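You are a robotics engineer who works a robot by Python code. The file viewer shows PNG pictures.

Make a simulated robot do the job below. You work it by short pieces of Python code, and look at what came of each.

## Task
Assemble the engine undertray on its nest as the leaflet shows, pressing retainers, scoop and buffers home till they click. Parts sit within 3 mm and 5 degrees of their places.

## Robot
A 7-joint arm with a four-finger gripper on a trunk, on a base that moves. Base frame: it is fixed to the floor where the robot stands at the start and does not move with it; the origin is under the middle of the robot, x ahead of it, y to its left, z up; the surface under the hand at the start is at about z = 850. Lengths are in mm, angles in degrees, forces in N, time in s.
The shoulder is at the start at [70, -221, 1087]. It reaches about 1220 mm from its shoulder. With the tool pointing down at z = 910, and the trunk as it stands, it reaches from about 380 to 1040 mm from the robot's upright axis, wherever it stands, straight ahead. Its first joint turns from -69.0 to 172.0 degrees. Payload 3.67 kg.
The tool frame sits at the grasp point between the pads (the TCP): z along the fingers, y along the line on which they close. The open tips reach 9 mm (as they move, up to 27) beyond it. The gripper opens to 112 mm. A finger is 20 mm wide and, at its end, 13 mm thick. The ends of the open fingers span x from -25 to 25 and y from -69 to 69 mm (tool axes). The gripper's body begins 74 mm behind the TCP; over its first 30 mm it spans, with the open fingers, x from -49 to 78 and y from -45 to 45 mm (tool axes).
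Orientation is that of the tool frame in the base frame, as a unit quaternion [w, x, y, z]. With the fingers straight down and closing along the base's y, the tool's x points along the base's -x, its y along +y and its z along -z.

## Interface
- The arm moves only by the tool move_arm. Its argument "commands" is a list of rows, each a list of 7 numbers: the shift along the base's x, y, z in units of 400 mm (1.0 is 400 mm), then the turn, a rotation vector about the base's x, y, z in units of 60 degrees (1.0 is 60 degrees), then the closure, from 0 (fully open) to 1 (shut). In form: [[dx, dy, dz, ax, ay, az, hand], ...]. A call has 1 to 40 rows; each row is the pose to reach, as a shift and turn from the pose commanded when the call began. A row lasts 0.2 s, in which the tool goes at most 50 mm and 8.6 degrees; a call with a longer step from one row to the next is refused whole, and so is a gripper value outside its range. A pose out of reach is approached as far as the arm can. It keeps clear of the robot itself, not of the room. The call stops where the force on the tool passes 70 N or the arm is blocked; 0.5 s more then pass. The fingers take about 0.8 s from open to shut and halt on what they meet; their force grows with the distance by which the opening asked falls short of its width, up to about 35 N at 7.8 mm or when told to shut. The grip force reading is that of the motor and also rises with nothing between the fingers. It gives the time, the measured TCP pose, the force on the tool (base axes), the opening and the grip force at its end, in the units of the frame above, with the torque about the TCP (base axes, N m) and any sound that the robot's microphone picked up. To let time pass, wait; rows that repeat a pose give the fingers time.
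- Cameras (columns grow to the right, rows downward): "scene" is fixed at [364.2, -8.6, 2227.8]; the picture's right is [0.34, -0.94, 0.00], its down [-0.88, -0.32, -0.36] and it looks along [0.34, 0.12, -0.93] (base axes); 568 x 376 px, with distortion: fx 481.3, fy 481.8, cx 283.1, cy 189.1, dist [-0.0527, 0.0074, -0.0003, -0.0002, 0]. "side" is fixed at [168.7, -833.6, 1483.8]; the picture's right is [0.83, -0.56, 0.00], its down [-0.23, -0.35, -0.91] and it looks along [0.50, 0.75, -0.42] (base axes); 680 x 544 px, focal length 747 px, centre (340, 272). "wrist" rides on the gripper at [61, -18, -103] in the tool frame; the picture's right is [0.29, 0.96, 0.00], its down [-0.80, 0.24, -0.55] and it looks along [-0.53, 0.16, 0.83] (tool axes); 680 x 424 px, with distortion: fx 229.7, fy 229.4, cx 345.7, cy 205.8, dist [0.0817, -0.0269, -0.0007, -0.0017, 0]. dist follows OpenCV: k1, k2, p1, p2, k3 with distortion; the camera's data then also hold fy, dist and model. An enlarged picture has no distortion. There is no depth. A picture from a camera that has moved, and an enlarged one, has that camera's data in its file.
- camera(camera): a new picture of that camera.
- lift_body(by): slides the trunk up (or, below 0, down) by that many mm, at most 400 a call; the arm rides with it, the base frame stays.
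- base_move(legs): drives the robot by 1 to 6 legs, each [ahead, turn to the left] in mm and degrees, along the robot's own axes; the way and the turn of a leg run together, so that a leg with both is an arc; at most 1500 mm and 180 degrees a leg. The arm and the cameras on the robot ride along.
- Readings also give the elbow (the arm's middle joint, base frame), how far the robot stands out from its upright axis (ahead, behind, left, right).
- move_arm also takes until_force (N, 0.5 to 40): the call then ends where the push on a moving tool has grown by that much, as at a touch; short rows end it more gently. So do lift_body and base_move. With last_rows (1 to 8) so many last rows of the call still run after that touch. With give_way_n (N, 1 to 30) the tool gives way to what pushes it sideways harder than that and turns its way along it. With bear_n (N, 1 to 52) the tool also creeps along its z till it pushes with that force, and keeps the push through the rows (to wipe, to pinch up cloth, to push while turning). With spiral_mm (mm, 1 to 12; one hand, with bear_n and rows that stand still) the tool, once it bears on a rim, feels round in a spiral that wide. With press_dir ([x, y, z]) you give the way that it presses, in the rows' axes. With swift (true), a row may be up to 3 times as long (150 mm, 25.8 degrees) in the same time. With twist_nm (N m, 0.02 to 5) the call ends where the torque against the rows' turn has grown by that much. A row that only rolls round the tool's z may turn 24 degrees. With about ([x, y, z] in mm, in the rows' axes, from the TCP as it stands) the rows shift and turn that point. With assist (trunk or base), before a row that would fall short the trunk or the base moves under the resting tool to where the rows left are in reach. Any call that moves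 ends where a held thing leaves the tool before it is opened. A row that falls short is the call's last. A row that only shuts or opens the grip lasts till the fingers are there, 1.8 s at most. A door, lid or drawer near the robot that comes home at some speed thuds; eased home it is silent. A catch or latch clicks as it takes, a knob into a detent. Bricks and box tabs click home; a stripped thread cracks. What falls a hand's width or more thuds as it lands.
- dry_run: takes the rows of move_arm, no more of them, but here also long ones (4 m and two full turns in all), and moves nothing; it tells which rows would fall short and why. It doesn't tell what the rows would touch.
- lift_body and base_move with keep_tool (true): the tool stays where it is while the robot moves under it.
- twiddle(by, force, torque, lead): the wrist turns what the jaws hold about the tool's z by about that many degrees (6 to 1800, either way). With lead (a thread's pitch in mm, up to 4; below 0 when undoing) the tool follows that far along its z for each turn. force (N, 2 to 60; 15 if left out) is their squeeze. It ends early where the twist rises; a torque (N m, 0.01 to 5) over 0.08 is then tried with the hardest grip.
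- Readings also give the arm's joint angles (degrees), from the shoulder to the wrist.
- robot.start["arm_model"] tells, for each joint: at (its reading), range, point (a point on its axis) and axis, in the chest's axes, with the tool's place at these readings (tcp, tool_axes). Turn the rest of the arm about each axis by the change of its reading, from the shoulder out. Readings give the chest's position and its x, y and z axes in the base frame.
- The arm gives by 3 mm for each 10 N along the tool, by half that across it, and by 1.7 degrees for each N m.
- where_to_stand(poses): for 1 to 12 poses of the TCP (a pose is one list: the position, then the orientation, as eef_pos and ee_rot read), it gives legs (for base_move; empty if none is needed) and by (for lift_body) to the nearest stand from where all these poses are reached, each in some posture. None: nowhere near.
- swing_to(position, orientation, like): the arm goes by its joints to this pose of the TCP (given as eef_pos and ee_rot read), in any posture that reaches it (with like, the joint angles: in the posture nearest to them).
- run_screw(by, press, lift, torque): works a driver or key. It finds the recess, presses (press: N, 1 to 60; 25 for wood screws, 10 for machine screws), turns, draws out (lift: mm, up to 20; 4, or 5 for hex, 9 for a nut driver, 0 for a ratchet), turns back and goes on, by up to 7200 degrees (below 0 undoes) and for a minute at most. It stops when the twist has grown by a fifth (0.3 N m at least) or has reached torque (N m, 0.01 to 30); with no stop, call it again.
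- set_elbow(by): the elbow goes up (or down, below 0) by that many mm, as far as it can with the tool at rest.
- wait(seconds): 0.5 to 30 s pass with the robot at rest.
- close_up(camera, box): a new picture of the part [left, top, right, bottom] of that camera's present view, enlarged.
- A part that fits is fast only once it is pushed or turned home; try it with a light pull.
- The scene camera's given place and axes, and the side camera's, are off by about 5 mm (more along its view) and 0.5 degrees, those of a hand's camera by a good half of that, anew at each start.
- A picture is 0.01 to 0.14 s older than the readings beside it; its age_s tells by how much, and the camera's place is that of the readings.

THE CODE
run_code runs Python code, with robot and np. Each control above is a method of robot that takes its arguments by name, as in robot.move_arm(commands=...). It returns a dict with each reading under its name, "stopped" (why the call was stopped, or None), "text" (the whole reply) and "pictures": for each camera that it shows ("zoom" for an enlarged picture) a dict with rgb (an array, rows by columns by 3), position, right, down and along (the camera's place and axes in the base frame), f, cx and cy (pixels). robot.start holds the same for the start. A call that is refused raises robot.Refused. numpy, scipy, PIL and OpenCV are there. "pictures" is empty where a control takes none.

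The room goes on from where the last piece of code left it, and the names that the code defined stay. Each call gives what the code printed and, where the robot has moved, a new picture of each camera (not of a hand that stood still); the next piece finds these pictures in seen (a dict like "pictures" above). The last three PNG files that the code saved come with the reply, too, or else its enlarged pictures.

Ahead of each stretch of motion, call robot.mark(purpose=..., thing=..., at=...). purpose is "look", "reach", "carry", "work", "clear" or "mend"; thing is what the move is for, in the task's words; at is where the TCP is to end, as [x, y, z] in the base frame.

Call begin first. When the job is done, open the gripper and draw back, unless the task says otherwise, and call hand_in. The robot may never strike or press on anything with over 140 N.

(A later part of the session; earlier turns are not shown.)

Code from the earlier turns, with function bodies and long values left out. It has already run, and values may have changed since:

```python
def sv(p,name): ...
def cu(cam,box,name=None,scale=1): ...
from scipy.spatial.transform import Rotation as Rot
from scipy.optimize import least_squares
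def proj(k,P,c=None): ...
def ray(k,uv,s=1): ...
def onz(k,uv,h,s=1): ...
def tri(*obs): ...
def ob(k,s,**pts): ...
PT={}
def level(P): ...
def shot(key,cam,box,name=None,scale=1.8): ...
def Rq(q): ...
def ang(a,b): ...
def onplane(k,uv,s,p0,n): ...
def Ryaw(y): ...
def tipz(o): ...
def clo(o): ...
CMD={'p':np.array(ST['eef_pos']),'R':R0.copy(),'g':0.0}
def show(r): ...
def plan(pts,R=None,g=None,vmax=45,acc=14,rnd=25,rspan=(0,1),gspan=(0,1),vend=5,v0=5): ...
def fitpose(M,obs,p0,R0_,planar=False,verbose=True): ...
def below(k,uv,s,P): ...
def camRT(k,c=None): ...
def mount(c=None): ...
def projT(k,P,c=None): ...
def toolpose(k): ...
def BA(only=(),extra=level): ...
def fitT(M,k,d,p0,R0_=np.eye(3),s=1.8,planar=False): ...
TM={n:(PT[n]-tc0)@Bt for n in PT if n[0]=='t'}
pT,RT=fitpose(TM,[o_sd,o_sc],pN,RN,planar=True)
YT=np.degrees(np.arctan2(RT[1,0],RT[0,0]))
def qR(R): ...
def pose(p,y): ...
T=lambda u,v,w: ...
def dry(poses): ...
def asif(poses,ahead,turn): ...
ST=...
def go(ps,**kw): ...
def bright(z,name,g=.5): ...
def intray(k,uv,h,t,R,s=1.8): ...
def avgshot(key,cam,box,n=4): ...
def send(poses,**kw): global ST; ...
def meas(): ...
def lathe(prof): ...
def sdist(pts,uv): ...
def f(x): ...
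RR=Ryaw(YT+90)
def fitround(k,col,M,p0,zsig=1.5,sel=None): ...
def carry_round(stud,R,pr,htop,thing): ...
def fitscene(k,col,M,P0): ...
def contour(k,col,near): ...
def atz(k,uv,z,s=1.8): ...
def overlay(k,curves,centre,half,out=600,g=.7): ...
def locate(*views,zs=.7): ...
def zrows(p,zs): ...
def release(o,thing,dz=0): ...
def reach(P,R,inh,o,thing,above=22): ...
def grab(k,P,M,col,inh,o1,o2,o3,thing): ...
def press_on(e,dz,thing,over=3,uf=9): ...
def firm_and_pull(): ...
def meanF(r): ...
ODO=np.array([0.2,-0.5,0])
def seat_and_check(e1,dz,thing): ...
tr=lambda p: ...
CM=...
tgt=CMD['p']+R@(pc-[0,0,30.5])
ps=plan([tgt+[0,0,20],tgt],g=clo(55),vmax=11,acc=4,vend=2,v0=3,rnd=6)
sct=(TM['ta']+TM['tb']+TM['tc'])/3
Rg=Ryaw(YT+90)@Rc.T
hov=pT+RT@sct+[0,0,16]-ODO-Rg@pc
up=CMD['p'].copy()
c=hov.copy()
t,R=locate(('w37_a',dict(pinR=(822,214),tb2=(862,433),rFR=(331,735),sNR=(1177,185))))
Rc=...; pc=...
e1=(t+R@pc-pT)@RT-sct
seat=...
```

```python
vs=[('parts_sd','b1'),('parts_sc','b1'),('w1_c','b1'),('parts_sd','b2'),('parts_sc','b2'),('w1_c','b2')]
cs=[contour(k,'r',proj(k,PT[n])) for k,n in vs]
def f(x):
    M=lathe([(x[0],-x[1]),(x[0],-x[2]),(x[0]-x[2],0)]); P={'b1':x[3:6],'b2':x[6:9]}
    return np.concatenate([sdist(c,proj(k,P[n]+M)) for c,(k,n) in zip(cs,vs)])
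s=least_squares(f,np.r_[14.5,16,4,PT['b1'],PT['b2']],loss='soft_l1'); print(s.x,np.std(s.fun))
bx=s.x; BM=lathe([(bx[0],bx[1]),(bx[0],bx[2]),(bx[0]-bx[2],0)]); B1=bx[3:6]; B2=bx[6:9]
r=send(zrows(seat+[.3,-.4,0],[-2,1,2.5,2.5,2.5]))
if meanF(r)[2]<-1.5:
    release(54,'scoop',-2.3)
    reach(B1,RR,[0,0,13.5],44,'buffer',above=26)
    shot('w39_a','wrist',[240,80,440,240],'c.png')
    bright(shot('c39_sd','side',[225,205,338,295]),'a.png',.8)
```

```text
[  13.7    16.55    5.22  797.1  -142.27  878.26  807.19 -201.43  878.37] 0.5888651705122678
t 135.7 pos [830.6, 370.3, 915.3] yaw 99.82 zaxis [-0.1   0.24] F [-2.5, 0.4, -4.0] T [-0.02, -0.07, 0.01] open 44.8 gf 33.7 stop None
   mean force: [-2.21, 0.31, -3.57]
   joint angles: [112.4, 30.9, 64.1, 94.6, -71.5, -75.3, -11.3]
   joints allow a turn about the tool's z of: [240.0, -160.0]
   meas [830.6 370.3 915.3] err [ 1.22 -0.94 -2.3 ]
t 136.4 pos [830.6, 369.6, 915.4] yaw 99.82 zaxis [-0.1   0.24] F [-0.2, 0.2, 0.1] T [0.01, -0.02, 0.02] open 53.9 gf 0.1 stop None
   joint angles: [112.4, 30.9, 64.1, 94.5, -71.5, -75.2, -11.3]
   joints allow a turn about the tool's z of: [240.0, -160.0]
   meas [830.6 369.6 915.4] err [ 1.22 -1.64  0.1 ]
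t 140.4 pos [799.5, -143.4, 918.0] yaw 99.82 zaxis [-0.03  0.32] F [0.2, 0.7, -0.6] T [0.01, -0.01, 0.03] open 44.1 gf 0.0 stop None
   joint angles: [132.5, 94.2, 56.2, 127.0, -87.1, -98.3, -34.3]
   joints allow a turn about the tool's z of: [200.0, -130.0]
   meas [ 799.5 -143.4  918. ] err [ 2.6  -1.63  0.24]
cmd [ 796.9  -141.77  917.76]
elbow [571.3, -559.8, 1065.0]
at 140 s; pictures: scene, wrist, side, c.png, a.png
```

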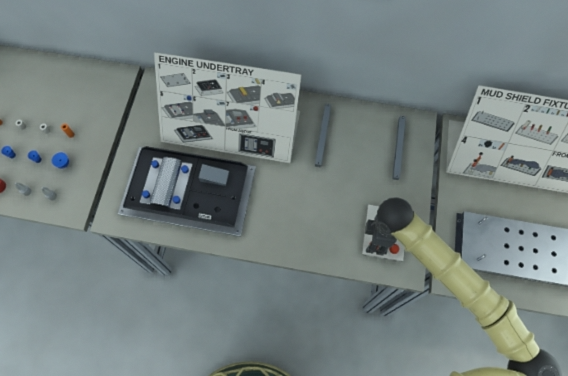

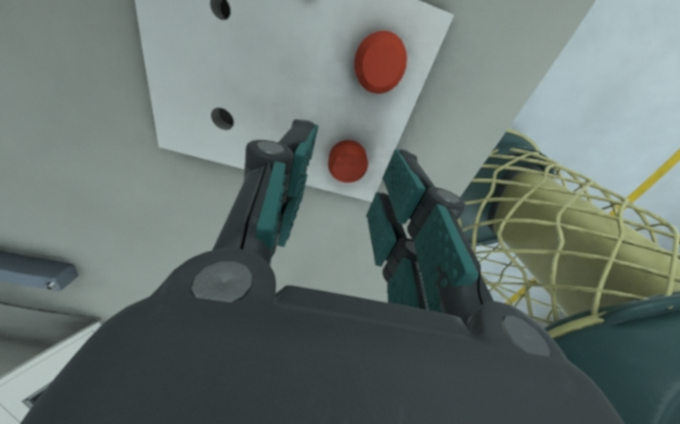

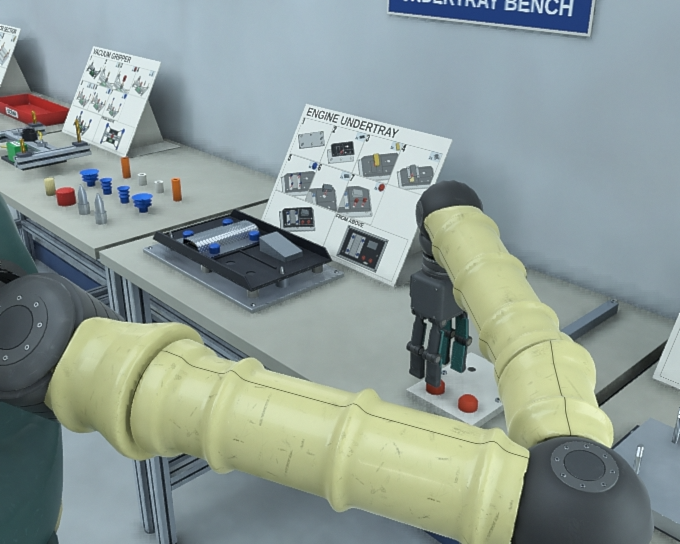

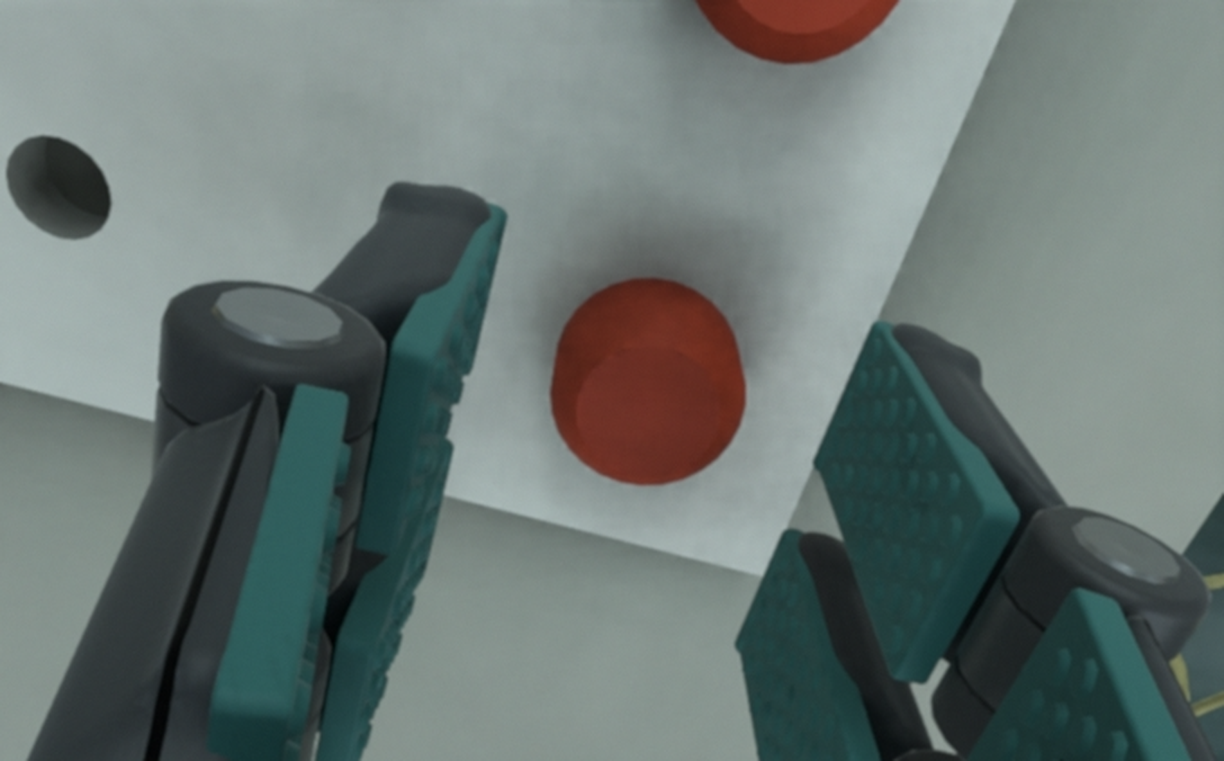

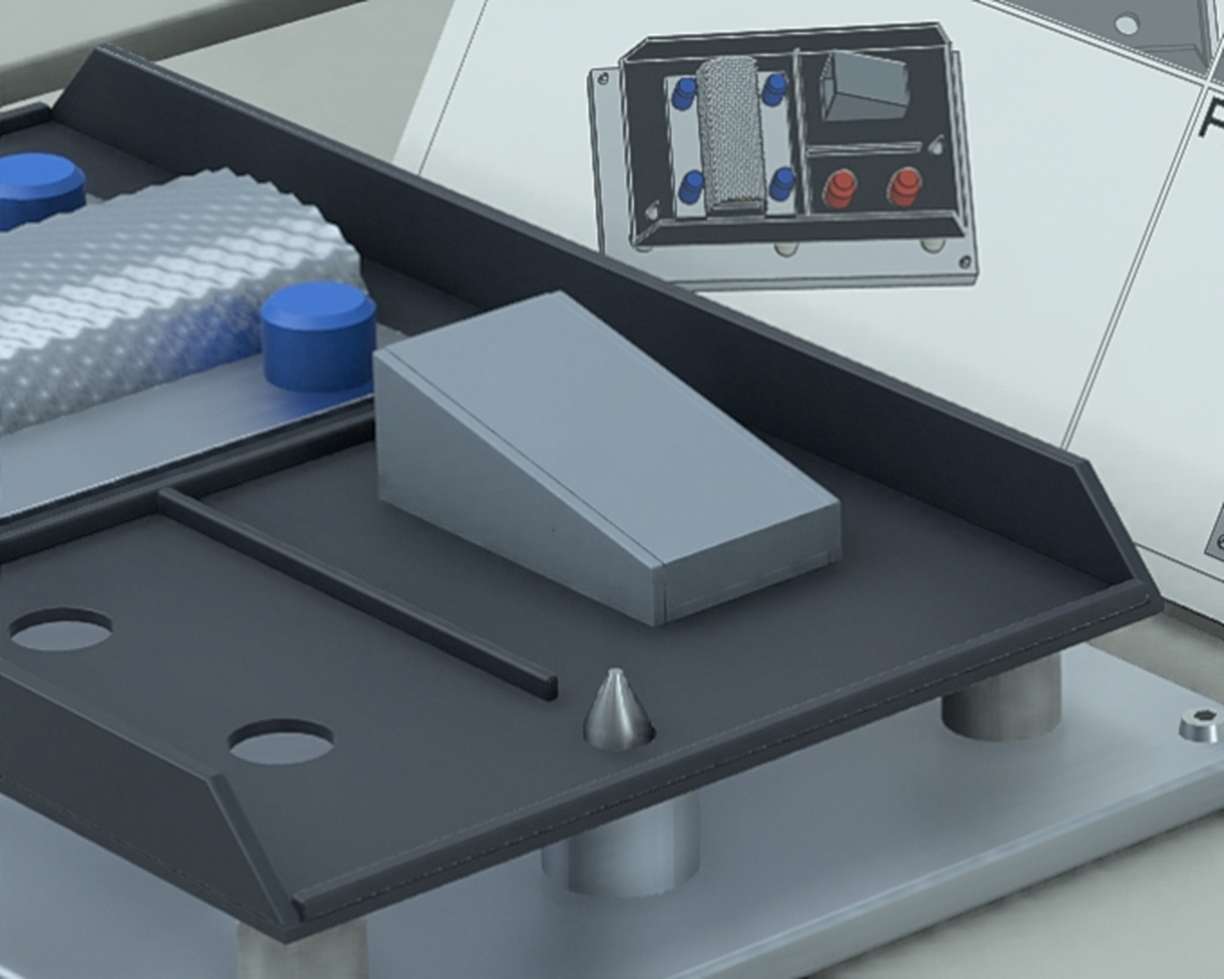

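```python
BM=lathe([(13.85,16),(13.85,4),(10,0)]); B1[2]=B2[2]=877.8
grab('w39_a',B1,BM,'r',[0,0,12.9],38,28,17,'buffer')
bright(shot('w40_a','wrist',[240,80,440,240]),'c.png',.8)
zin=np.mean([ST['eef_pos'][2]-877.8,toolpose('w40_a')[0][2]-877.8,12.9]); print(zin)
pr=fitround('w40_a','r',BM,np.array([0,0,zin]),zsig=.4)
```

```text
expected [-1.19  1.08 40.39]
top centre in tool [-0.59  2.3  40.8 ] inliers 0.66
t 142.5 pos [796.4, -141.2, 889.3] yaw 99.82 zaxis [-0.01  0.16] F [1.5, -1.7, 4.7] T [0.01, -0.05, 0.05] open 26.5 gf 27.9 stop None
   mean force: [1.75, -0.69, 3.29]
   joint angles: [130.9, 94.7, 54.2, 127.7, -89.5, -95.8, -34.1]
   joints allow a turn about the tool's z of: [200.0, -130.0]
   meas [ 796.4 -141.2  889.3] err [ 1.87  0.28 -0.56]
cmd [ 794.53 -141.48  889.86]
12.065419572609743
top centre in tool [ 1.6  -0.41 12.11] inliers 0.44
at 143 s; pictures: scene, wrist, side, c.png
```

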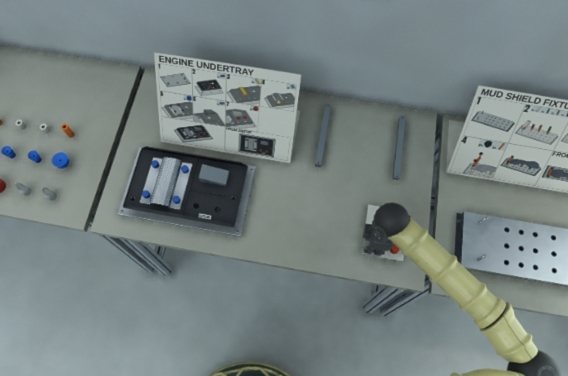

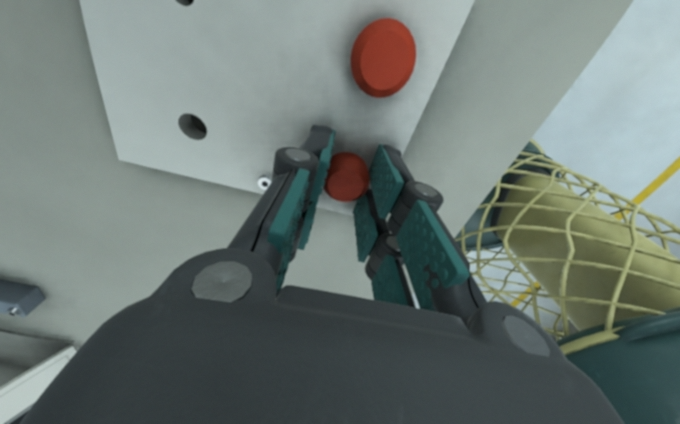

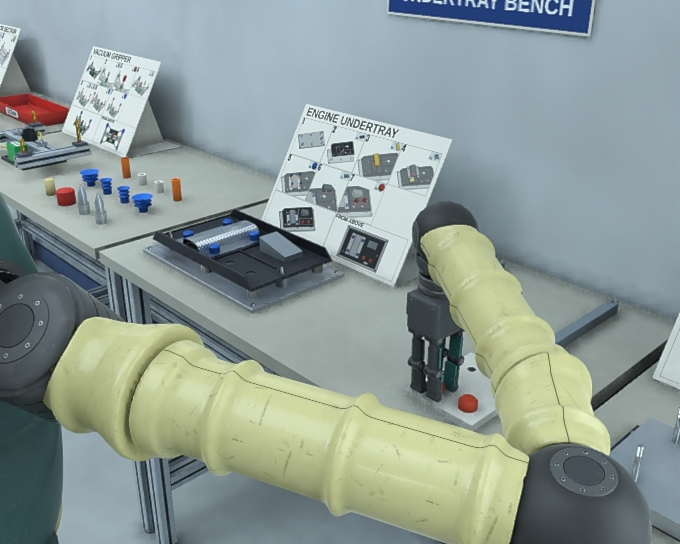

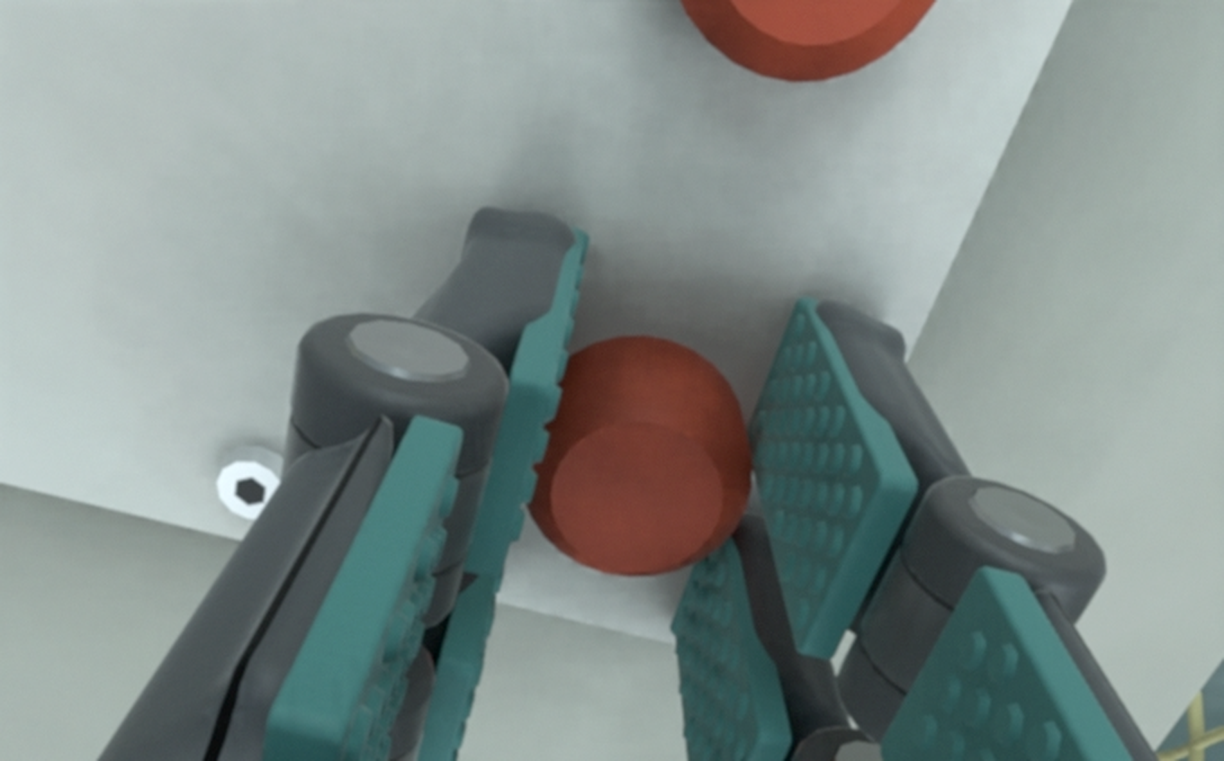

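```python
def carry_buf(hole,pr,shift):
    s=TM[hole].copy(); s[2]=31.5; hov=pT+RT@s-ODO-RR@pr
    robot.mark(purpose='carry',thing='buffer',at=list(hov))
    p=CMD['p']+shift; up=p.copy(); up[2]=985; c=hov.copy(); c[2]=985
    go(plan([p+[0,0,3],up,c,hov],R=RR,rnd=[1,45,26],vmax=45,acc=8,vend=2,v0=2))
pr=atz('w40_a',(637,497),12.1); print(pr)
ODO=np.array([0.2,-1.0,0])
carry_buf('tb1',pr,np.array([1,0,0]))
bright(shot('w41_a','wrist',[80,0,520,280]),'c.png',.8)
bright(shot('b41_sd','side',[205,205,318,295]),'a.png',.8)
```

```text
[ 1.32 -0.09 12.1 ]
t 147.0 pos [723.6, 389.5, 927.7] yaw 99.82 zaxis [-0.1   0.24] F [-0.3, 0.2, -0.9] T [0.01, 0.02, -0.02] open 26.5 gf 28.1 stop None
   joint angles: [115.0, 27.9, 65.4, 104.2, -70.9, -73.4, 0.6]
   joints allow a turn about the tool's z of: [220.0, -170.0]
   meas [723.6 389.5 927.7] err [-0.98  0.85 -0.97]
cmd [724.58 388.65 928.67]
at 147 s; pictures: scene, wrist, side, c.png, a.png
```

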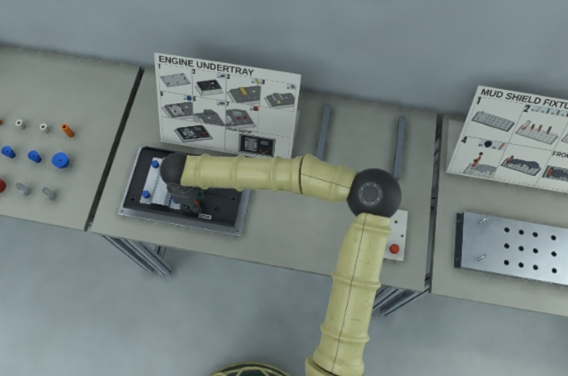

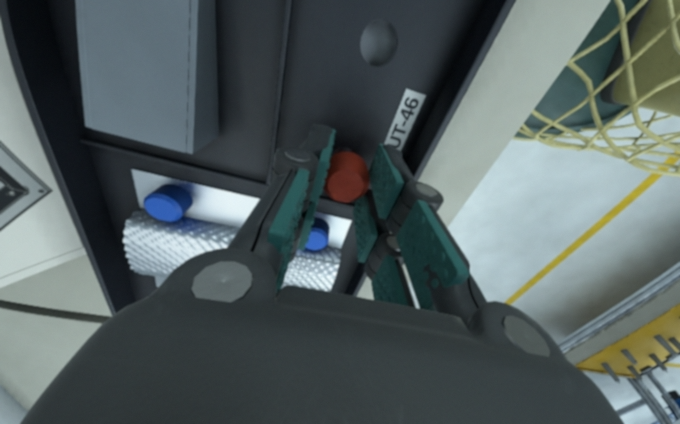

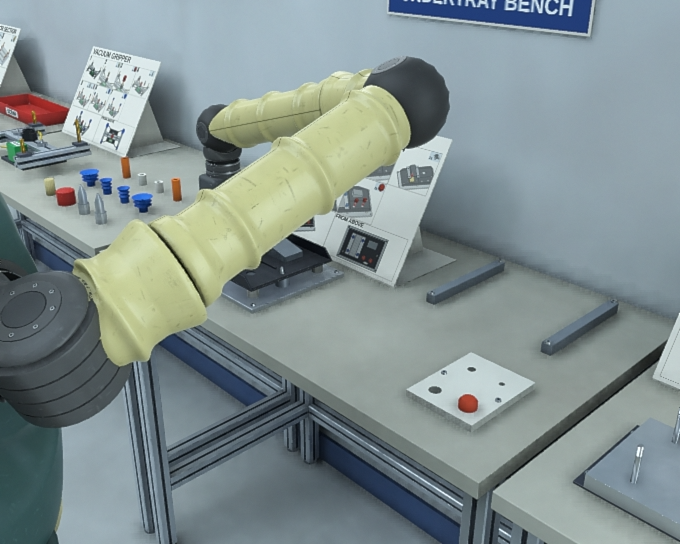

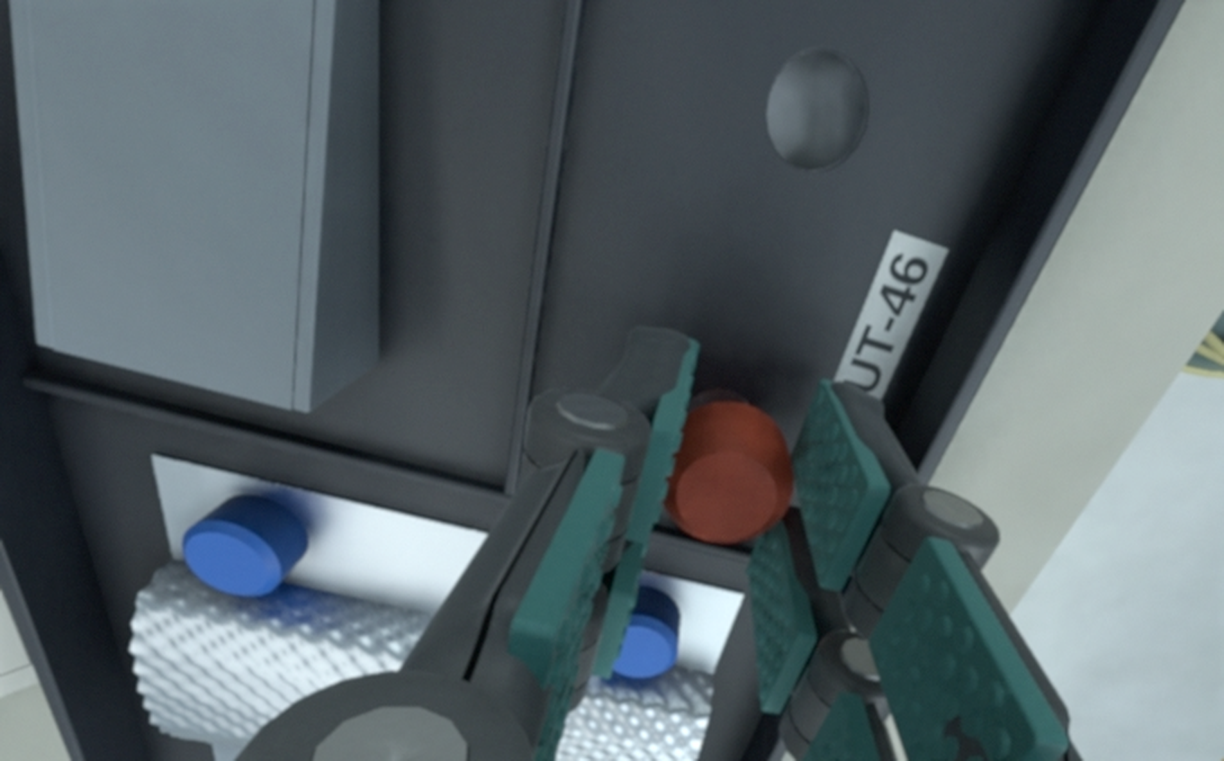

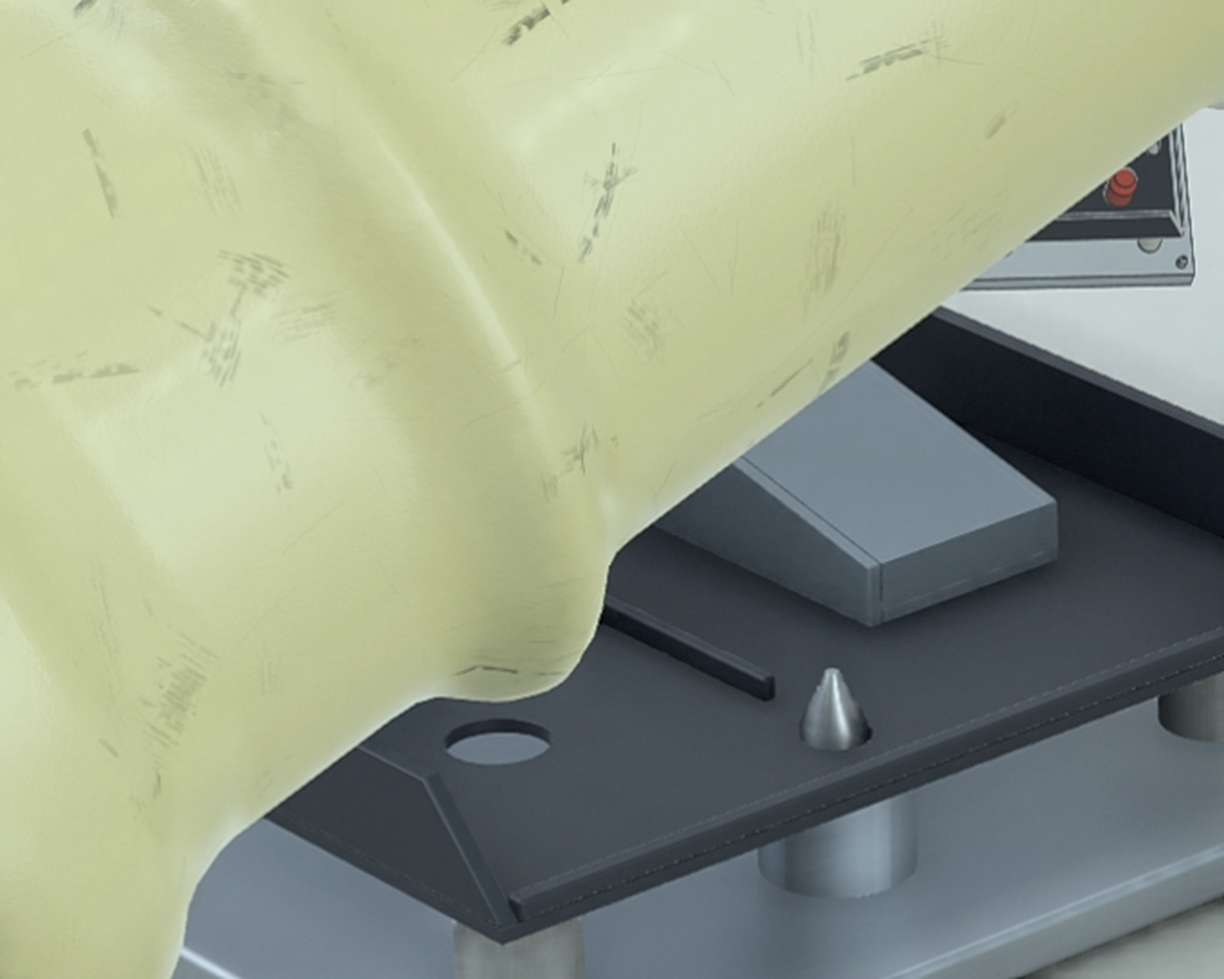

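```python
p2=atz('w41_a',(728,497),12.1); print(p2); pr=(pr+p2)/2
t,R=locate(('w41_a',dict(tb2=(817,110),shFR=(151,453),rFR=(229,561),rNR=(640,653),shNR=(745,594))))
e1=(t+R@pr-pT)@RT-TM['tb1']; print(e1)
def seat_buf(e1):
    e=RT@np.r_[-e1[:2],0]; seat=CMD['p']+e+[0,0,-(e1[2]-16.2)]
    robot.mark(purpose='work',thing='buffer',at=list(seat))
    r=send(plan([CMD['p']+e+[0,0,-2.5],seat+[0,0,-6.5]],vmax=2.5,acc=1,rnd=1,v0=1.5,vend=1.5),until_force=16)
    print('above seat',CMD['p'][2]-seat[2],r['eef_pos'][2]-seat[2])
    if 'heard' in r['text'] and abs(r['eef_pos'][2]-seat[2])<3:
        r=send(zrows(seat,[-1,1.5,2.5,2.5,2.5])); return meanF(r)[2]<-1.2
    return False
if np.linalg.norm(e1[:2])<3: print(seat_buf(e1))
```

```text
[ 1.3   0.25 12.1 ]
locate: res [ 1.2 -0.5  0.6  0.4 -0.1  1.4 -1.5 -0.6 -0.9 -0.1] dx [-0.69  0.32  0.27 -0.   -0.01  0.02]
[-2.13  1.95 30.5 ]
t 149.2 pos [724.7, 388.5, 913.7] yaw 99.82 zaxis [-0.1   0.24] F [-3.4, 4.3, 11.5] T [0.04, 0.14, -0.01] open 26.5 gf 28.6 stop None
   joint angles: [114.3, 27.9, 64.4, 104.3, -71.6, -72.0, 0.4]
   joints allow a turn about the tool's z of: [220.0, -170.0]
   heard: snap
   meas [724.7 388.5 913.7] err [-2.31  1.41  5.83]
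above seat -6.5 -0.6738476801981506
t 150.3 pos [725.5, 388.0, 914.1] yaw 99.98 zaxis [-0.28  0.38] F [-4.2, 7.5, -5.9] T [0.15, 0.16, -0.01] open 26.5 gf 28.4 stop None
   mean force: [-3.77, 7.72, -5.75]
   joint angles: [114.1, 28.2, 65.0, 104.4, -71.8, -72.5, 0.5]
   joints allow a turn about the tool's z of: [220.0, -170.0]
   meas [725.5 388.  914.1] err [-1.51  0.91 -2.77]
True
at 150 s; pictures: scene, wrist, side
```

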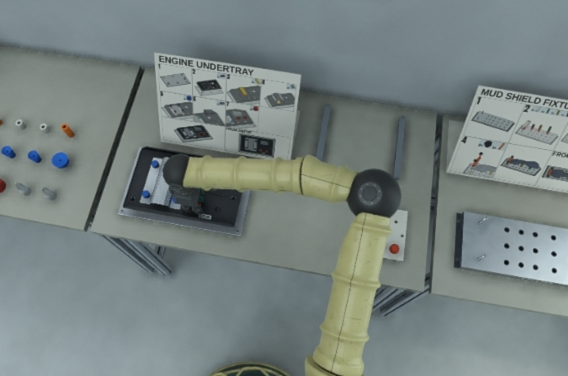

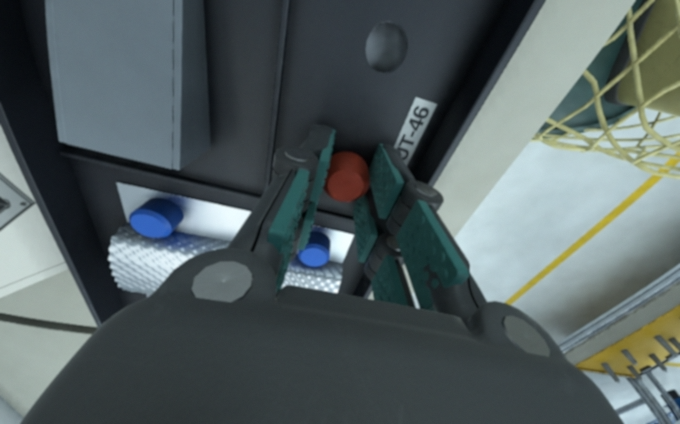

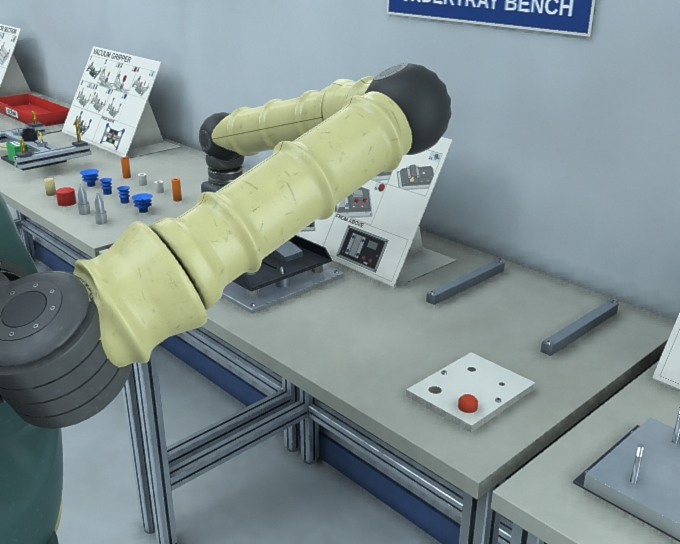

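```python
robot.mark(purpose='clear',thing='buffer',at=list(CMD['p']+[0,0,55]))
p=CMD['p']+[-.8,1.3,-3.0]
send([(p,CMD['R'],CMD['g']),(p,CMD['R'],clo(38))])
reach(B2,RR,[0,0,13.5],44,'buffer',above=26)
shot('w42_a','wrist',[240,80,440,240])
bright(shot('b42_sd','side',[205,205,318,295]),'a.png',.8)
grab('w42_a',B2,BM,'r',[-1,0,13.3],38,28,17,'buffer')
bright(shot('w43_a','wrist',[240,80,440,240]),'c.png',.8)
zin=np.mean([ST['eef_pos'][2]-877.8,toolpose('w43_a')[0][2]-877.8,13.3]); print(zin,ST['elbow'])
pr=fitround('w43_a','r',BM,np.array([0,0,zin]),zsig=.4)
```

```text
t 151.6 pos [724.9, 388.7, 912.3] yaw 99.82 zaxis [ 0.01 -0.16] F [-0.2, -0.9, 0.2] T [0.01, -0.04, -0.01] open 37.8 gf 0.5 stop None
   joint angles: [114.2, 27.8, 64.7, 104.2, -71.8, -72.7, 0.7]
   joints allow a turn about the tool's z of: [220.0, -170.0]
   meas [724.9 388.7 912.3] err [-1.31  0.31 -1.57]
t 156.0 pos [806.7, -201.1, 914.5] yaw 99.98 zaxis [ 0. -0.] F [-0.3, 0.6, -0.2] T [0.0, -0.01, 0.0] open 44.1 gf 0.0 stop None
   joint angles: [134.4, 100.8, 57.3, 125.2, -89.9, -103.5, -41.6]
   joints allow a turn about the tool's z of: [210.0, -130.0]
   meas [ 806.7 -201.1  914.5] err [-0.29 -0.67 -2.8 ]
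cmd [ 806.99 -200.43  917.3 ]
elbow [532.9, -577.3, 1024.0]
expected [-0.07 -1.07 36.56]
top centre in tool [ 1.28  0.14 36.83] inliers 0.55
t 158.1 pos [808.2, -203.4, 892.3] yaw 99.98 zaxis [-0.16 -0.01] F [-0.6, -0.8, 2.0] T [-0.05, 0.04, 0.03] open 26.9 gf 30.8 stop None
   mean force: [-0.34, -0.25, 0.48]
   joint angles: [130.8, 101.4, 58.0, 125.2, -91.3, -101.0, -42.4]
   joints allow a turn about the tool's z of: [210.0, -130.0]
   meas [ 808.2 -203.4  892.3] err [ 0.97 -0.71 -1.46]
cmd [ 807.23 -202.69  893.76]
14.118922171958744 [521.7, -579.8, 1019.9]
top centre in tool [-1.99 -0.2  14.15] inliers 0.42
at 158 s; pictures: scene, wrist, side, a.png, c.png
```

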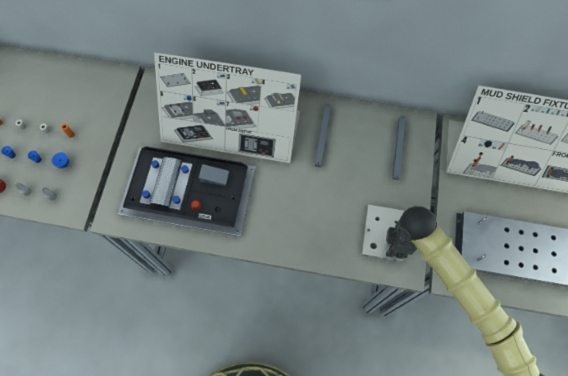

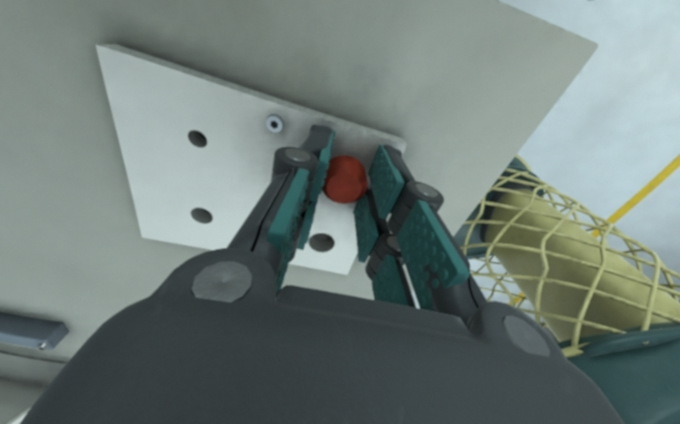

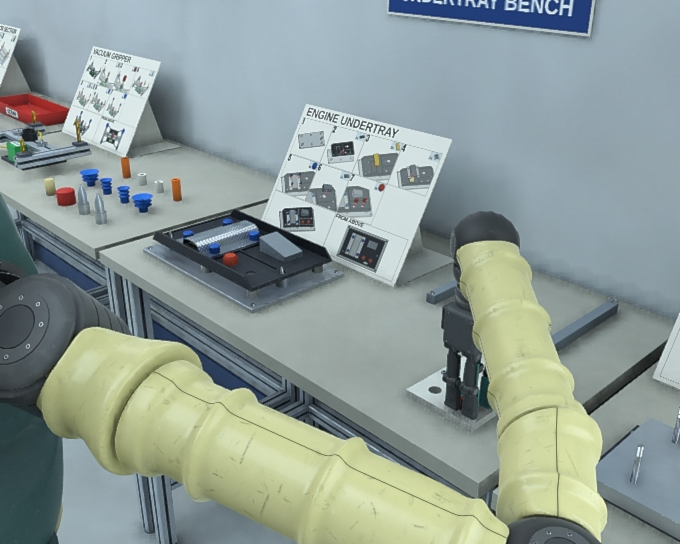

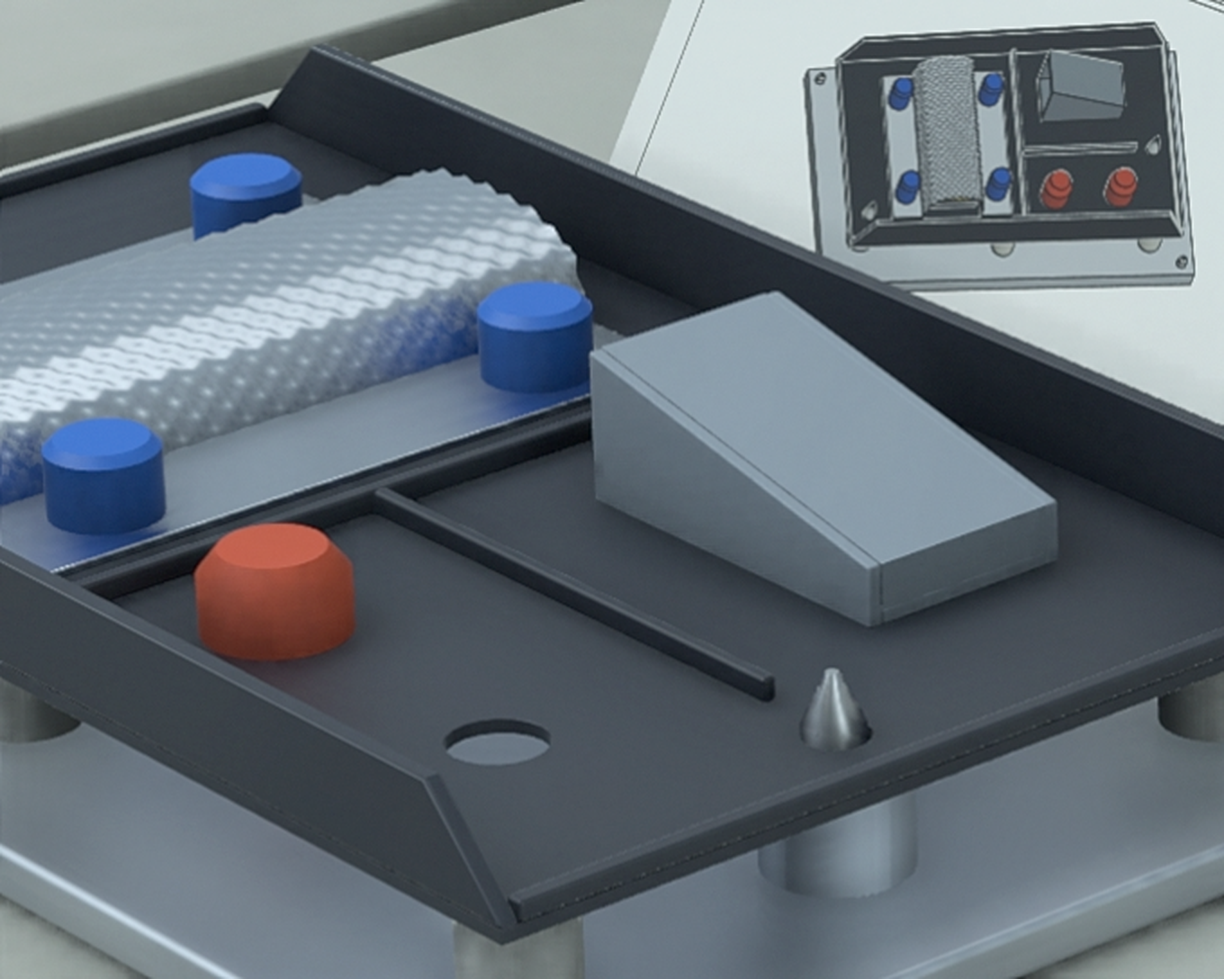

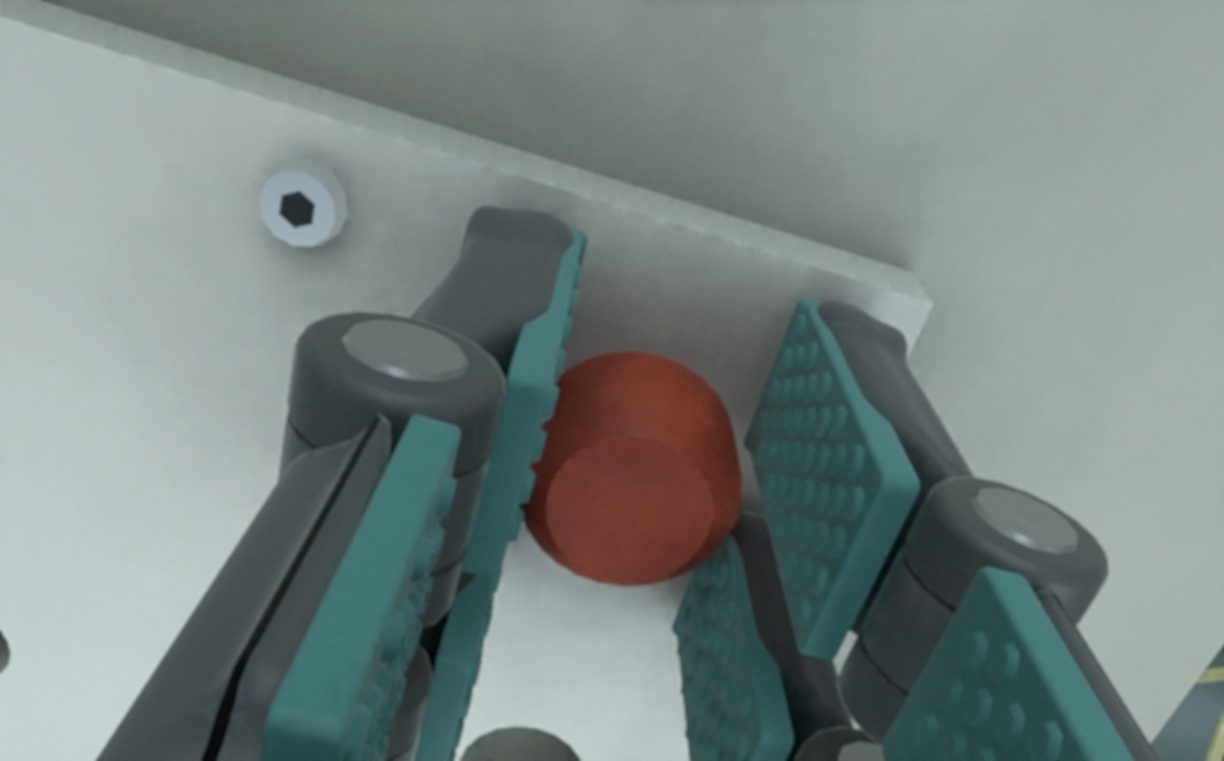

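```python
pr=(pr+atz('w43_a',(629,510),14.1))/2; print(pr)
CMD['p']=CMD['p']+[0,0,-1.2]
carry_buf('tb2',pr,np.array([0,0,0]))
bright(shot('w44_a','wrist',[80,0,520,290]),'c.png',.8)
bright(shot('b44_sd','side',[205,215,318,305]),'a.png',.8)
```

```text
[-1.84 -0.19 14.13]
t 162.6 pos [735.7, 321.9, 931.2] yaw 99.98 zaxis [-0.09  0.07] F [0.1, -0.4, -0.5] T [0.01, 0.01, 0.0] open 26.9 gf 31.0 stop None
   joint angles: [117.2, 35.2, 63.6, 110.2, -72.0, -73.7, -1.0]
   joints allow a turn about the tool's z of: [240.0, -170.0]
   meas [735.7 321.9 931.2] err [-0.48 -0.03  0.5 ]
cmd [736.18 321.93 930.7 ]
at 163 s; pictures: scene, wrist, side, c.png, a.png
```

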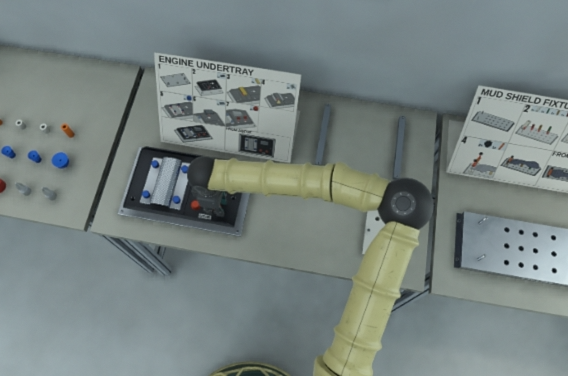

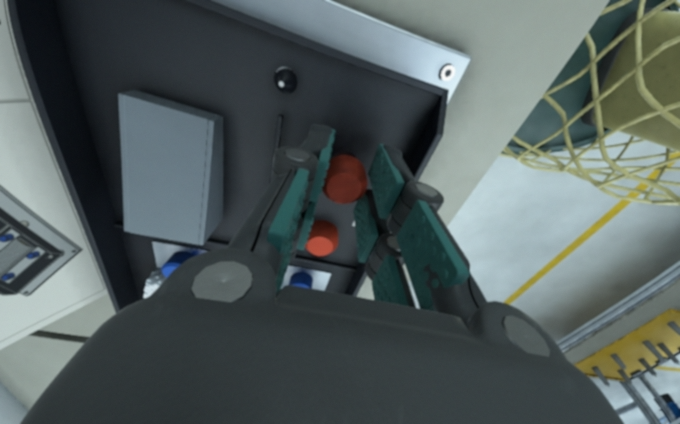

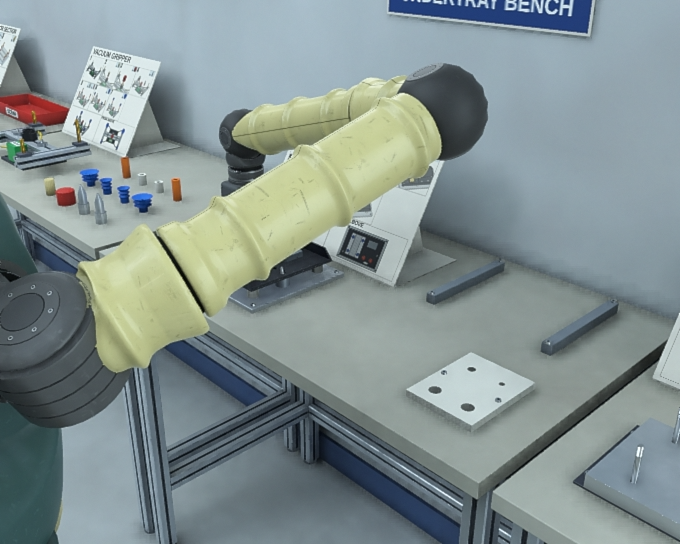

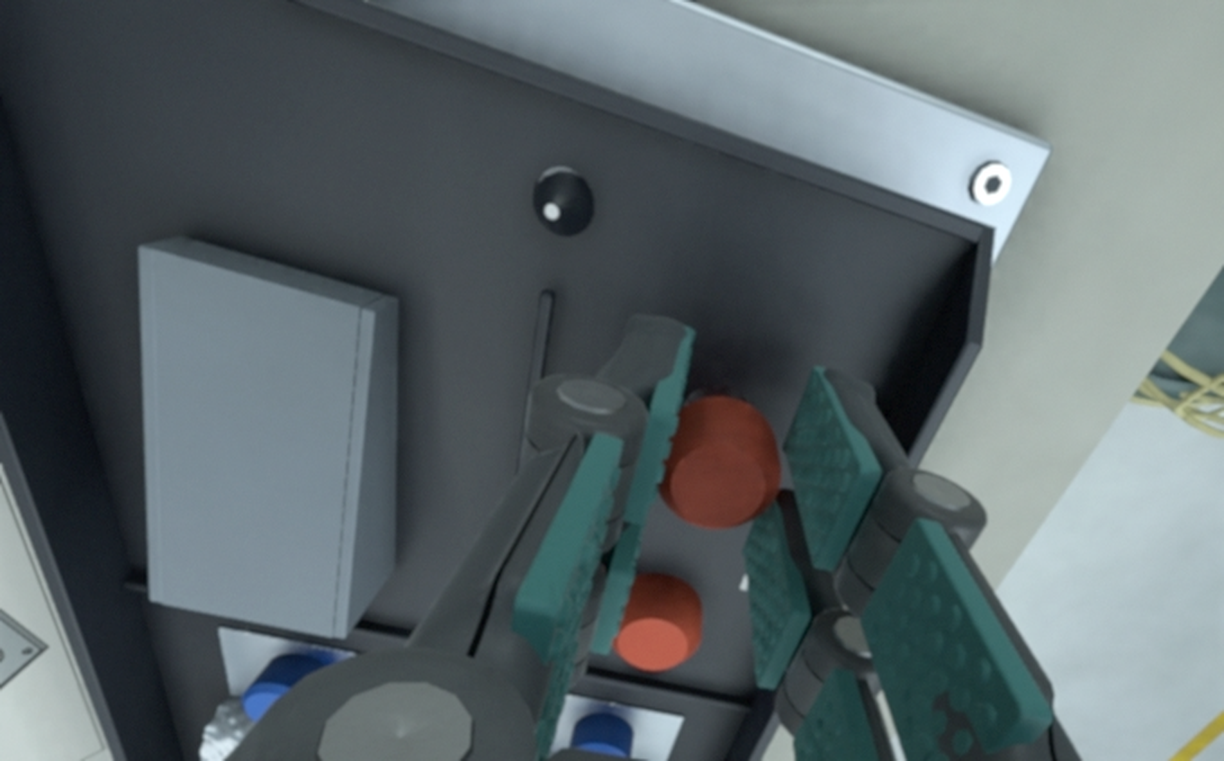

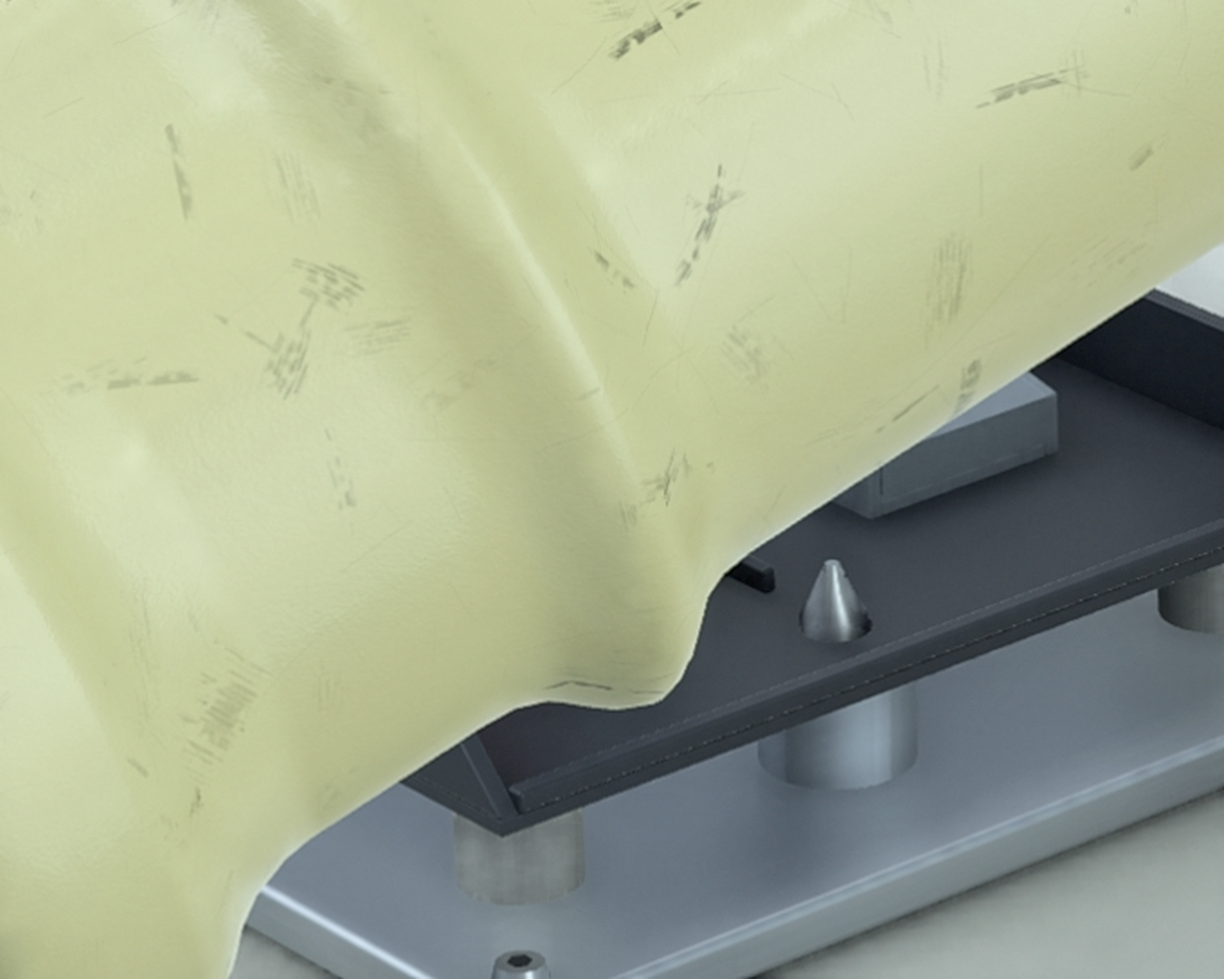

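```python
TM['B1']=TM['tb1']+[0,0,16.3]
print(atz('w44_a',(717,487),14.1))
t,R=locate(('w44_a',dict(pinR=(551,212),sNR=(993,184),B1=(654,646),shNR=(684,717),shFR=(219,629))))
e1=(t+R@pr-pT)@RT-TM['tb2']; print(e1)
if np.linalg.norm(e1[:2])<3: print(seat_buf(e1*[.7,.7,1]))
```

```text
[-1.87 -0.25 14.1 ]
locate: res [-0.2 -0.8 -0.7  0.6  0.4 -0.1  0.1  0.5  0.8 -0.3] dx [ 0.83  0.33 -0.8   0.    0.03  0.02]
[-0.11  1.16 31.29]
t 164.8 pos [736.8, 320.1, 914.9] yaw 99.98 zaxis [-0.18  0.15] F [3.6, 1.0, 16.1] T [-0.04, 0.1, 0.01] open 26.9 gf 30.8 stop None
   joint angles: [116.1, 35.3, 63.2, 110.4, -73.3, -72.8, -0.7]
   joints allow a turn about the tool's z of: [240.0, -170.0]
   heard: snap
   meas [736.8 320.1 914.9] err [ 0.41 -1.04  5.78]
above seat -6.5 -0.7153228890464334
t 165.9 pos [737.4, 321.2, 916.0] yaw 100.07 zaxis [-0.07 -0.09] F [2.9, 3.0, -4.0] T [-0.02, 0.02, 0.02] open 26.9 gf 30.5 stop None
   mean force: [2.51, 2.76, -4.09]
   joint angles: [116.4, 35.2, 63.1, 110.5, -72.9, -72.9, -0.7]
   joints allow a turn about the tool's z of: [240.0, -170.0]
   meas [737.4 321.2 916. ] err [ 1.01  0.06 -2.12]
True
at 166 s; pictures: scene, wrist, side
```

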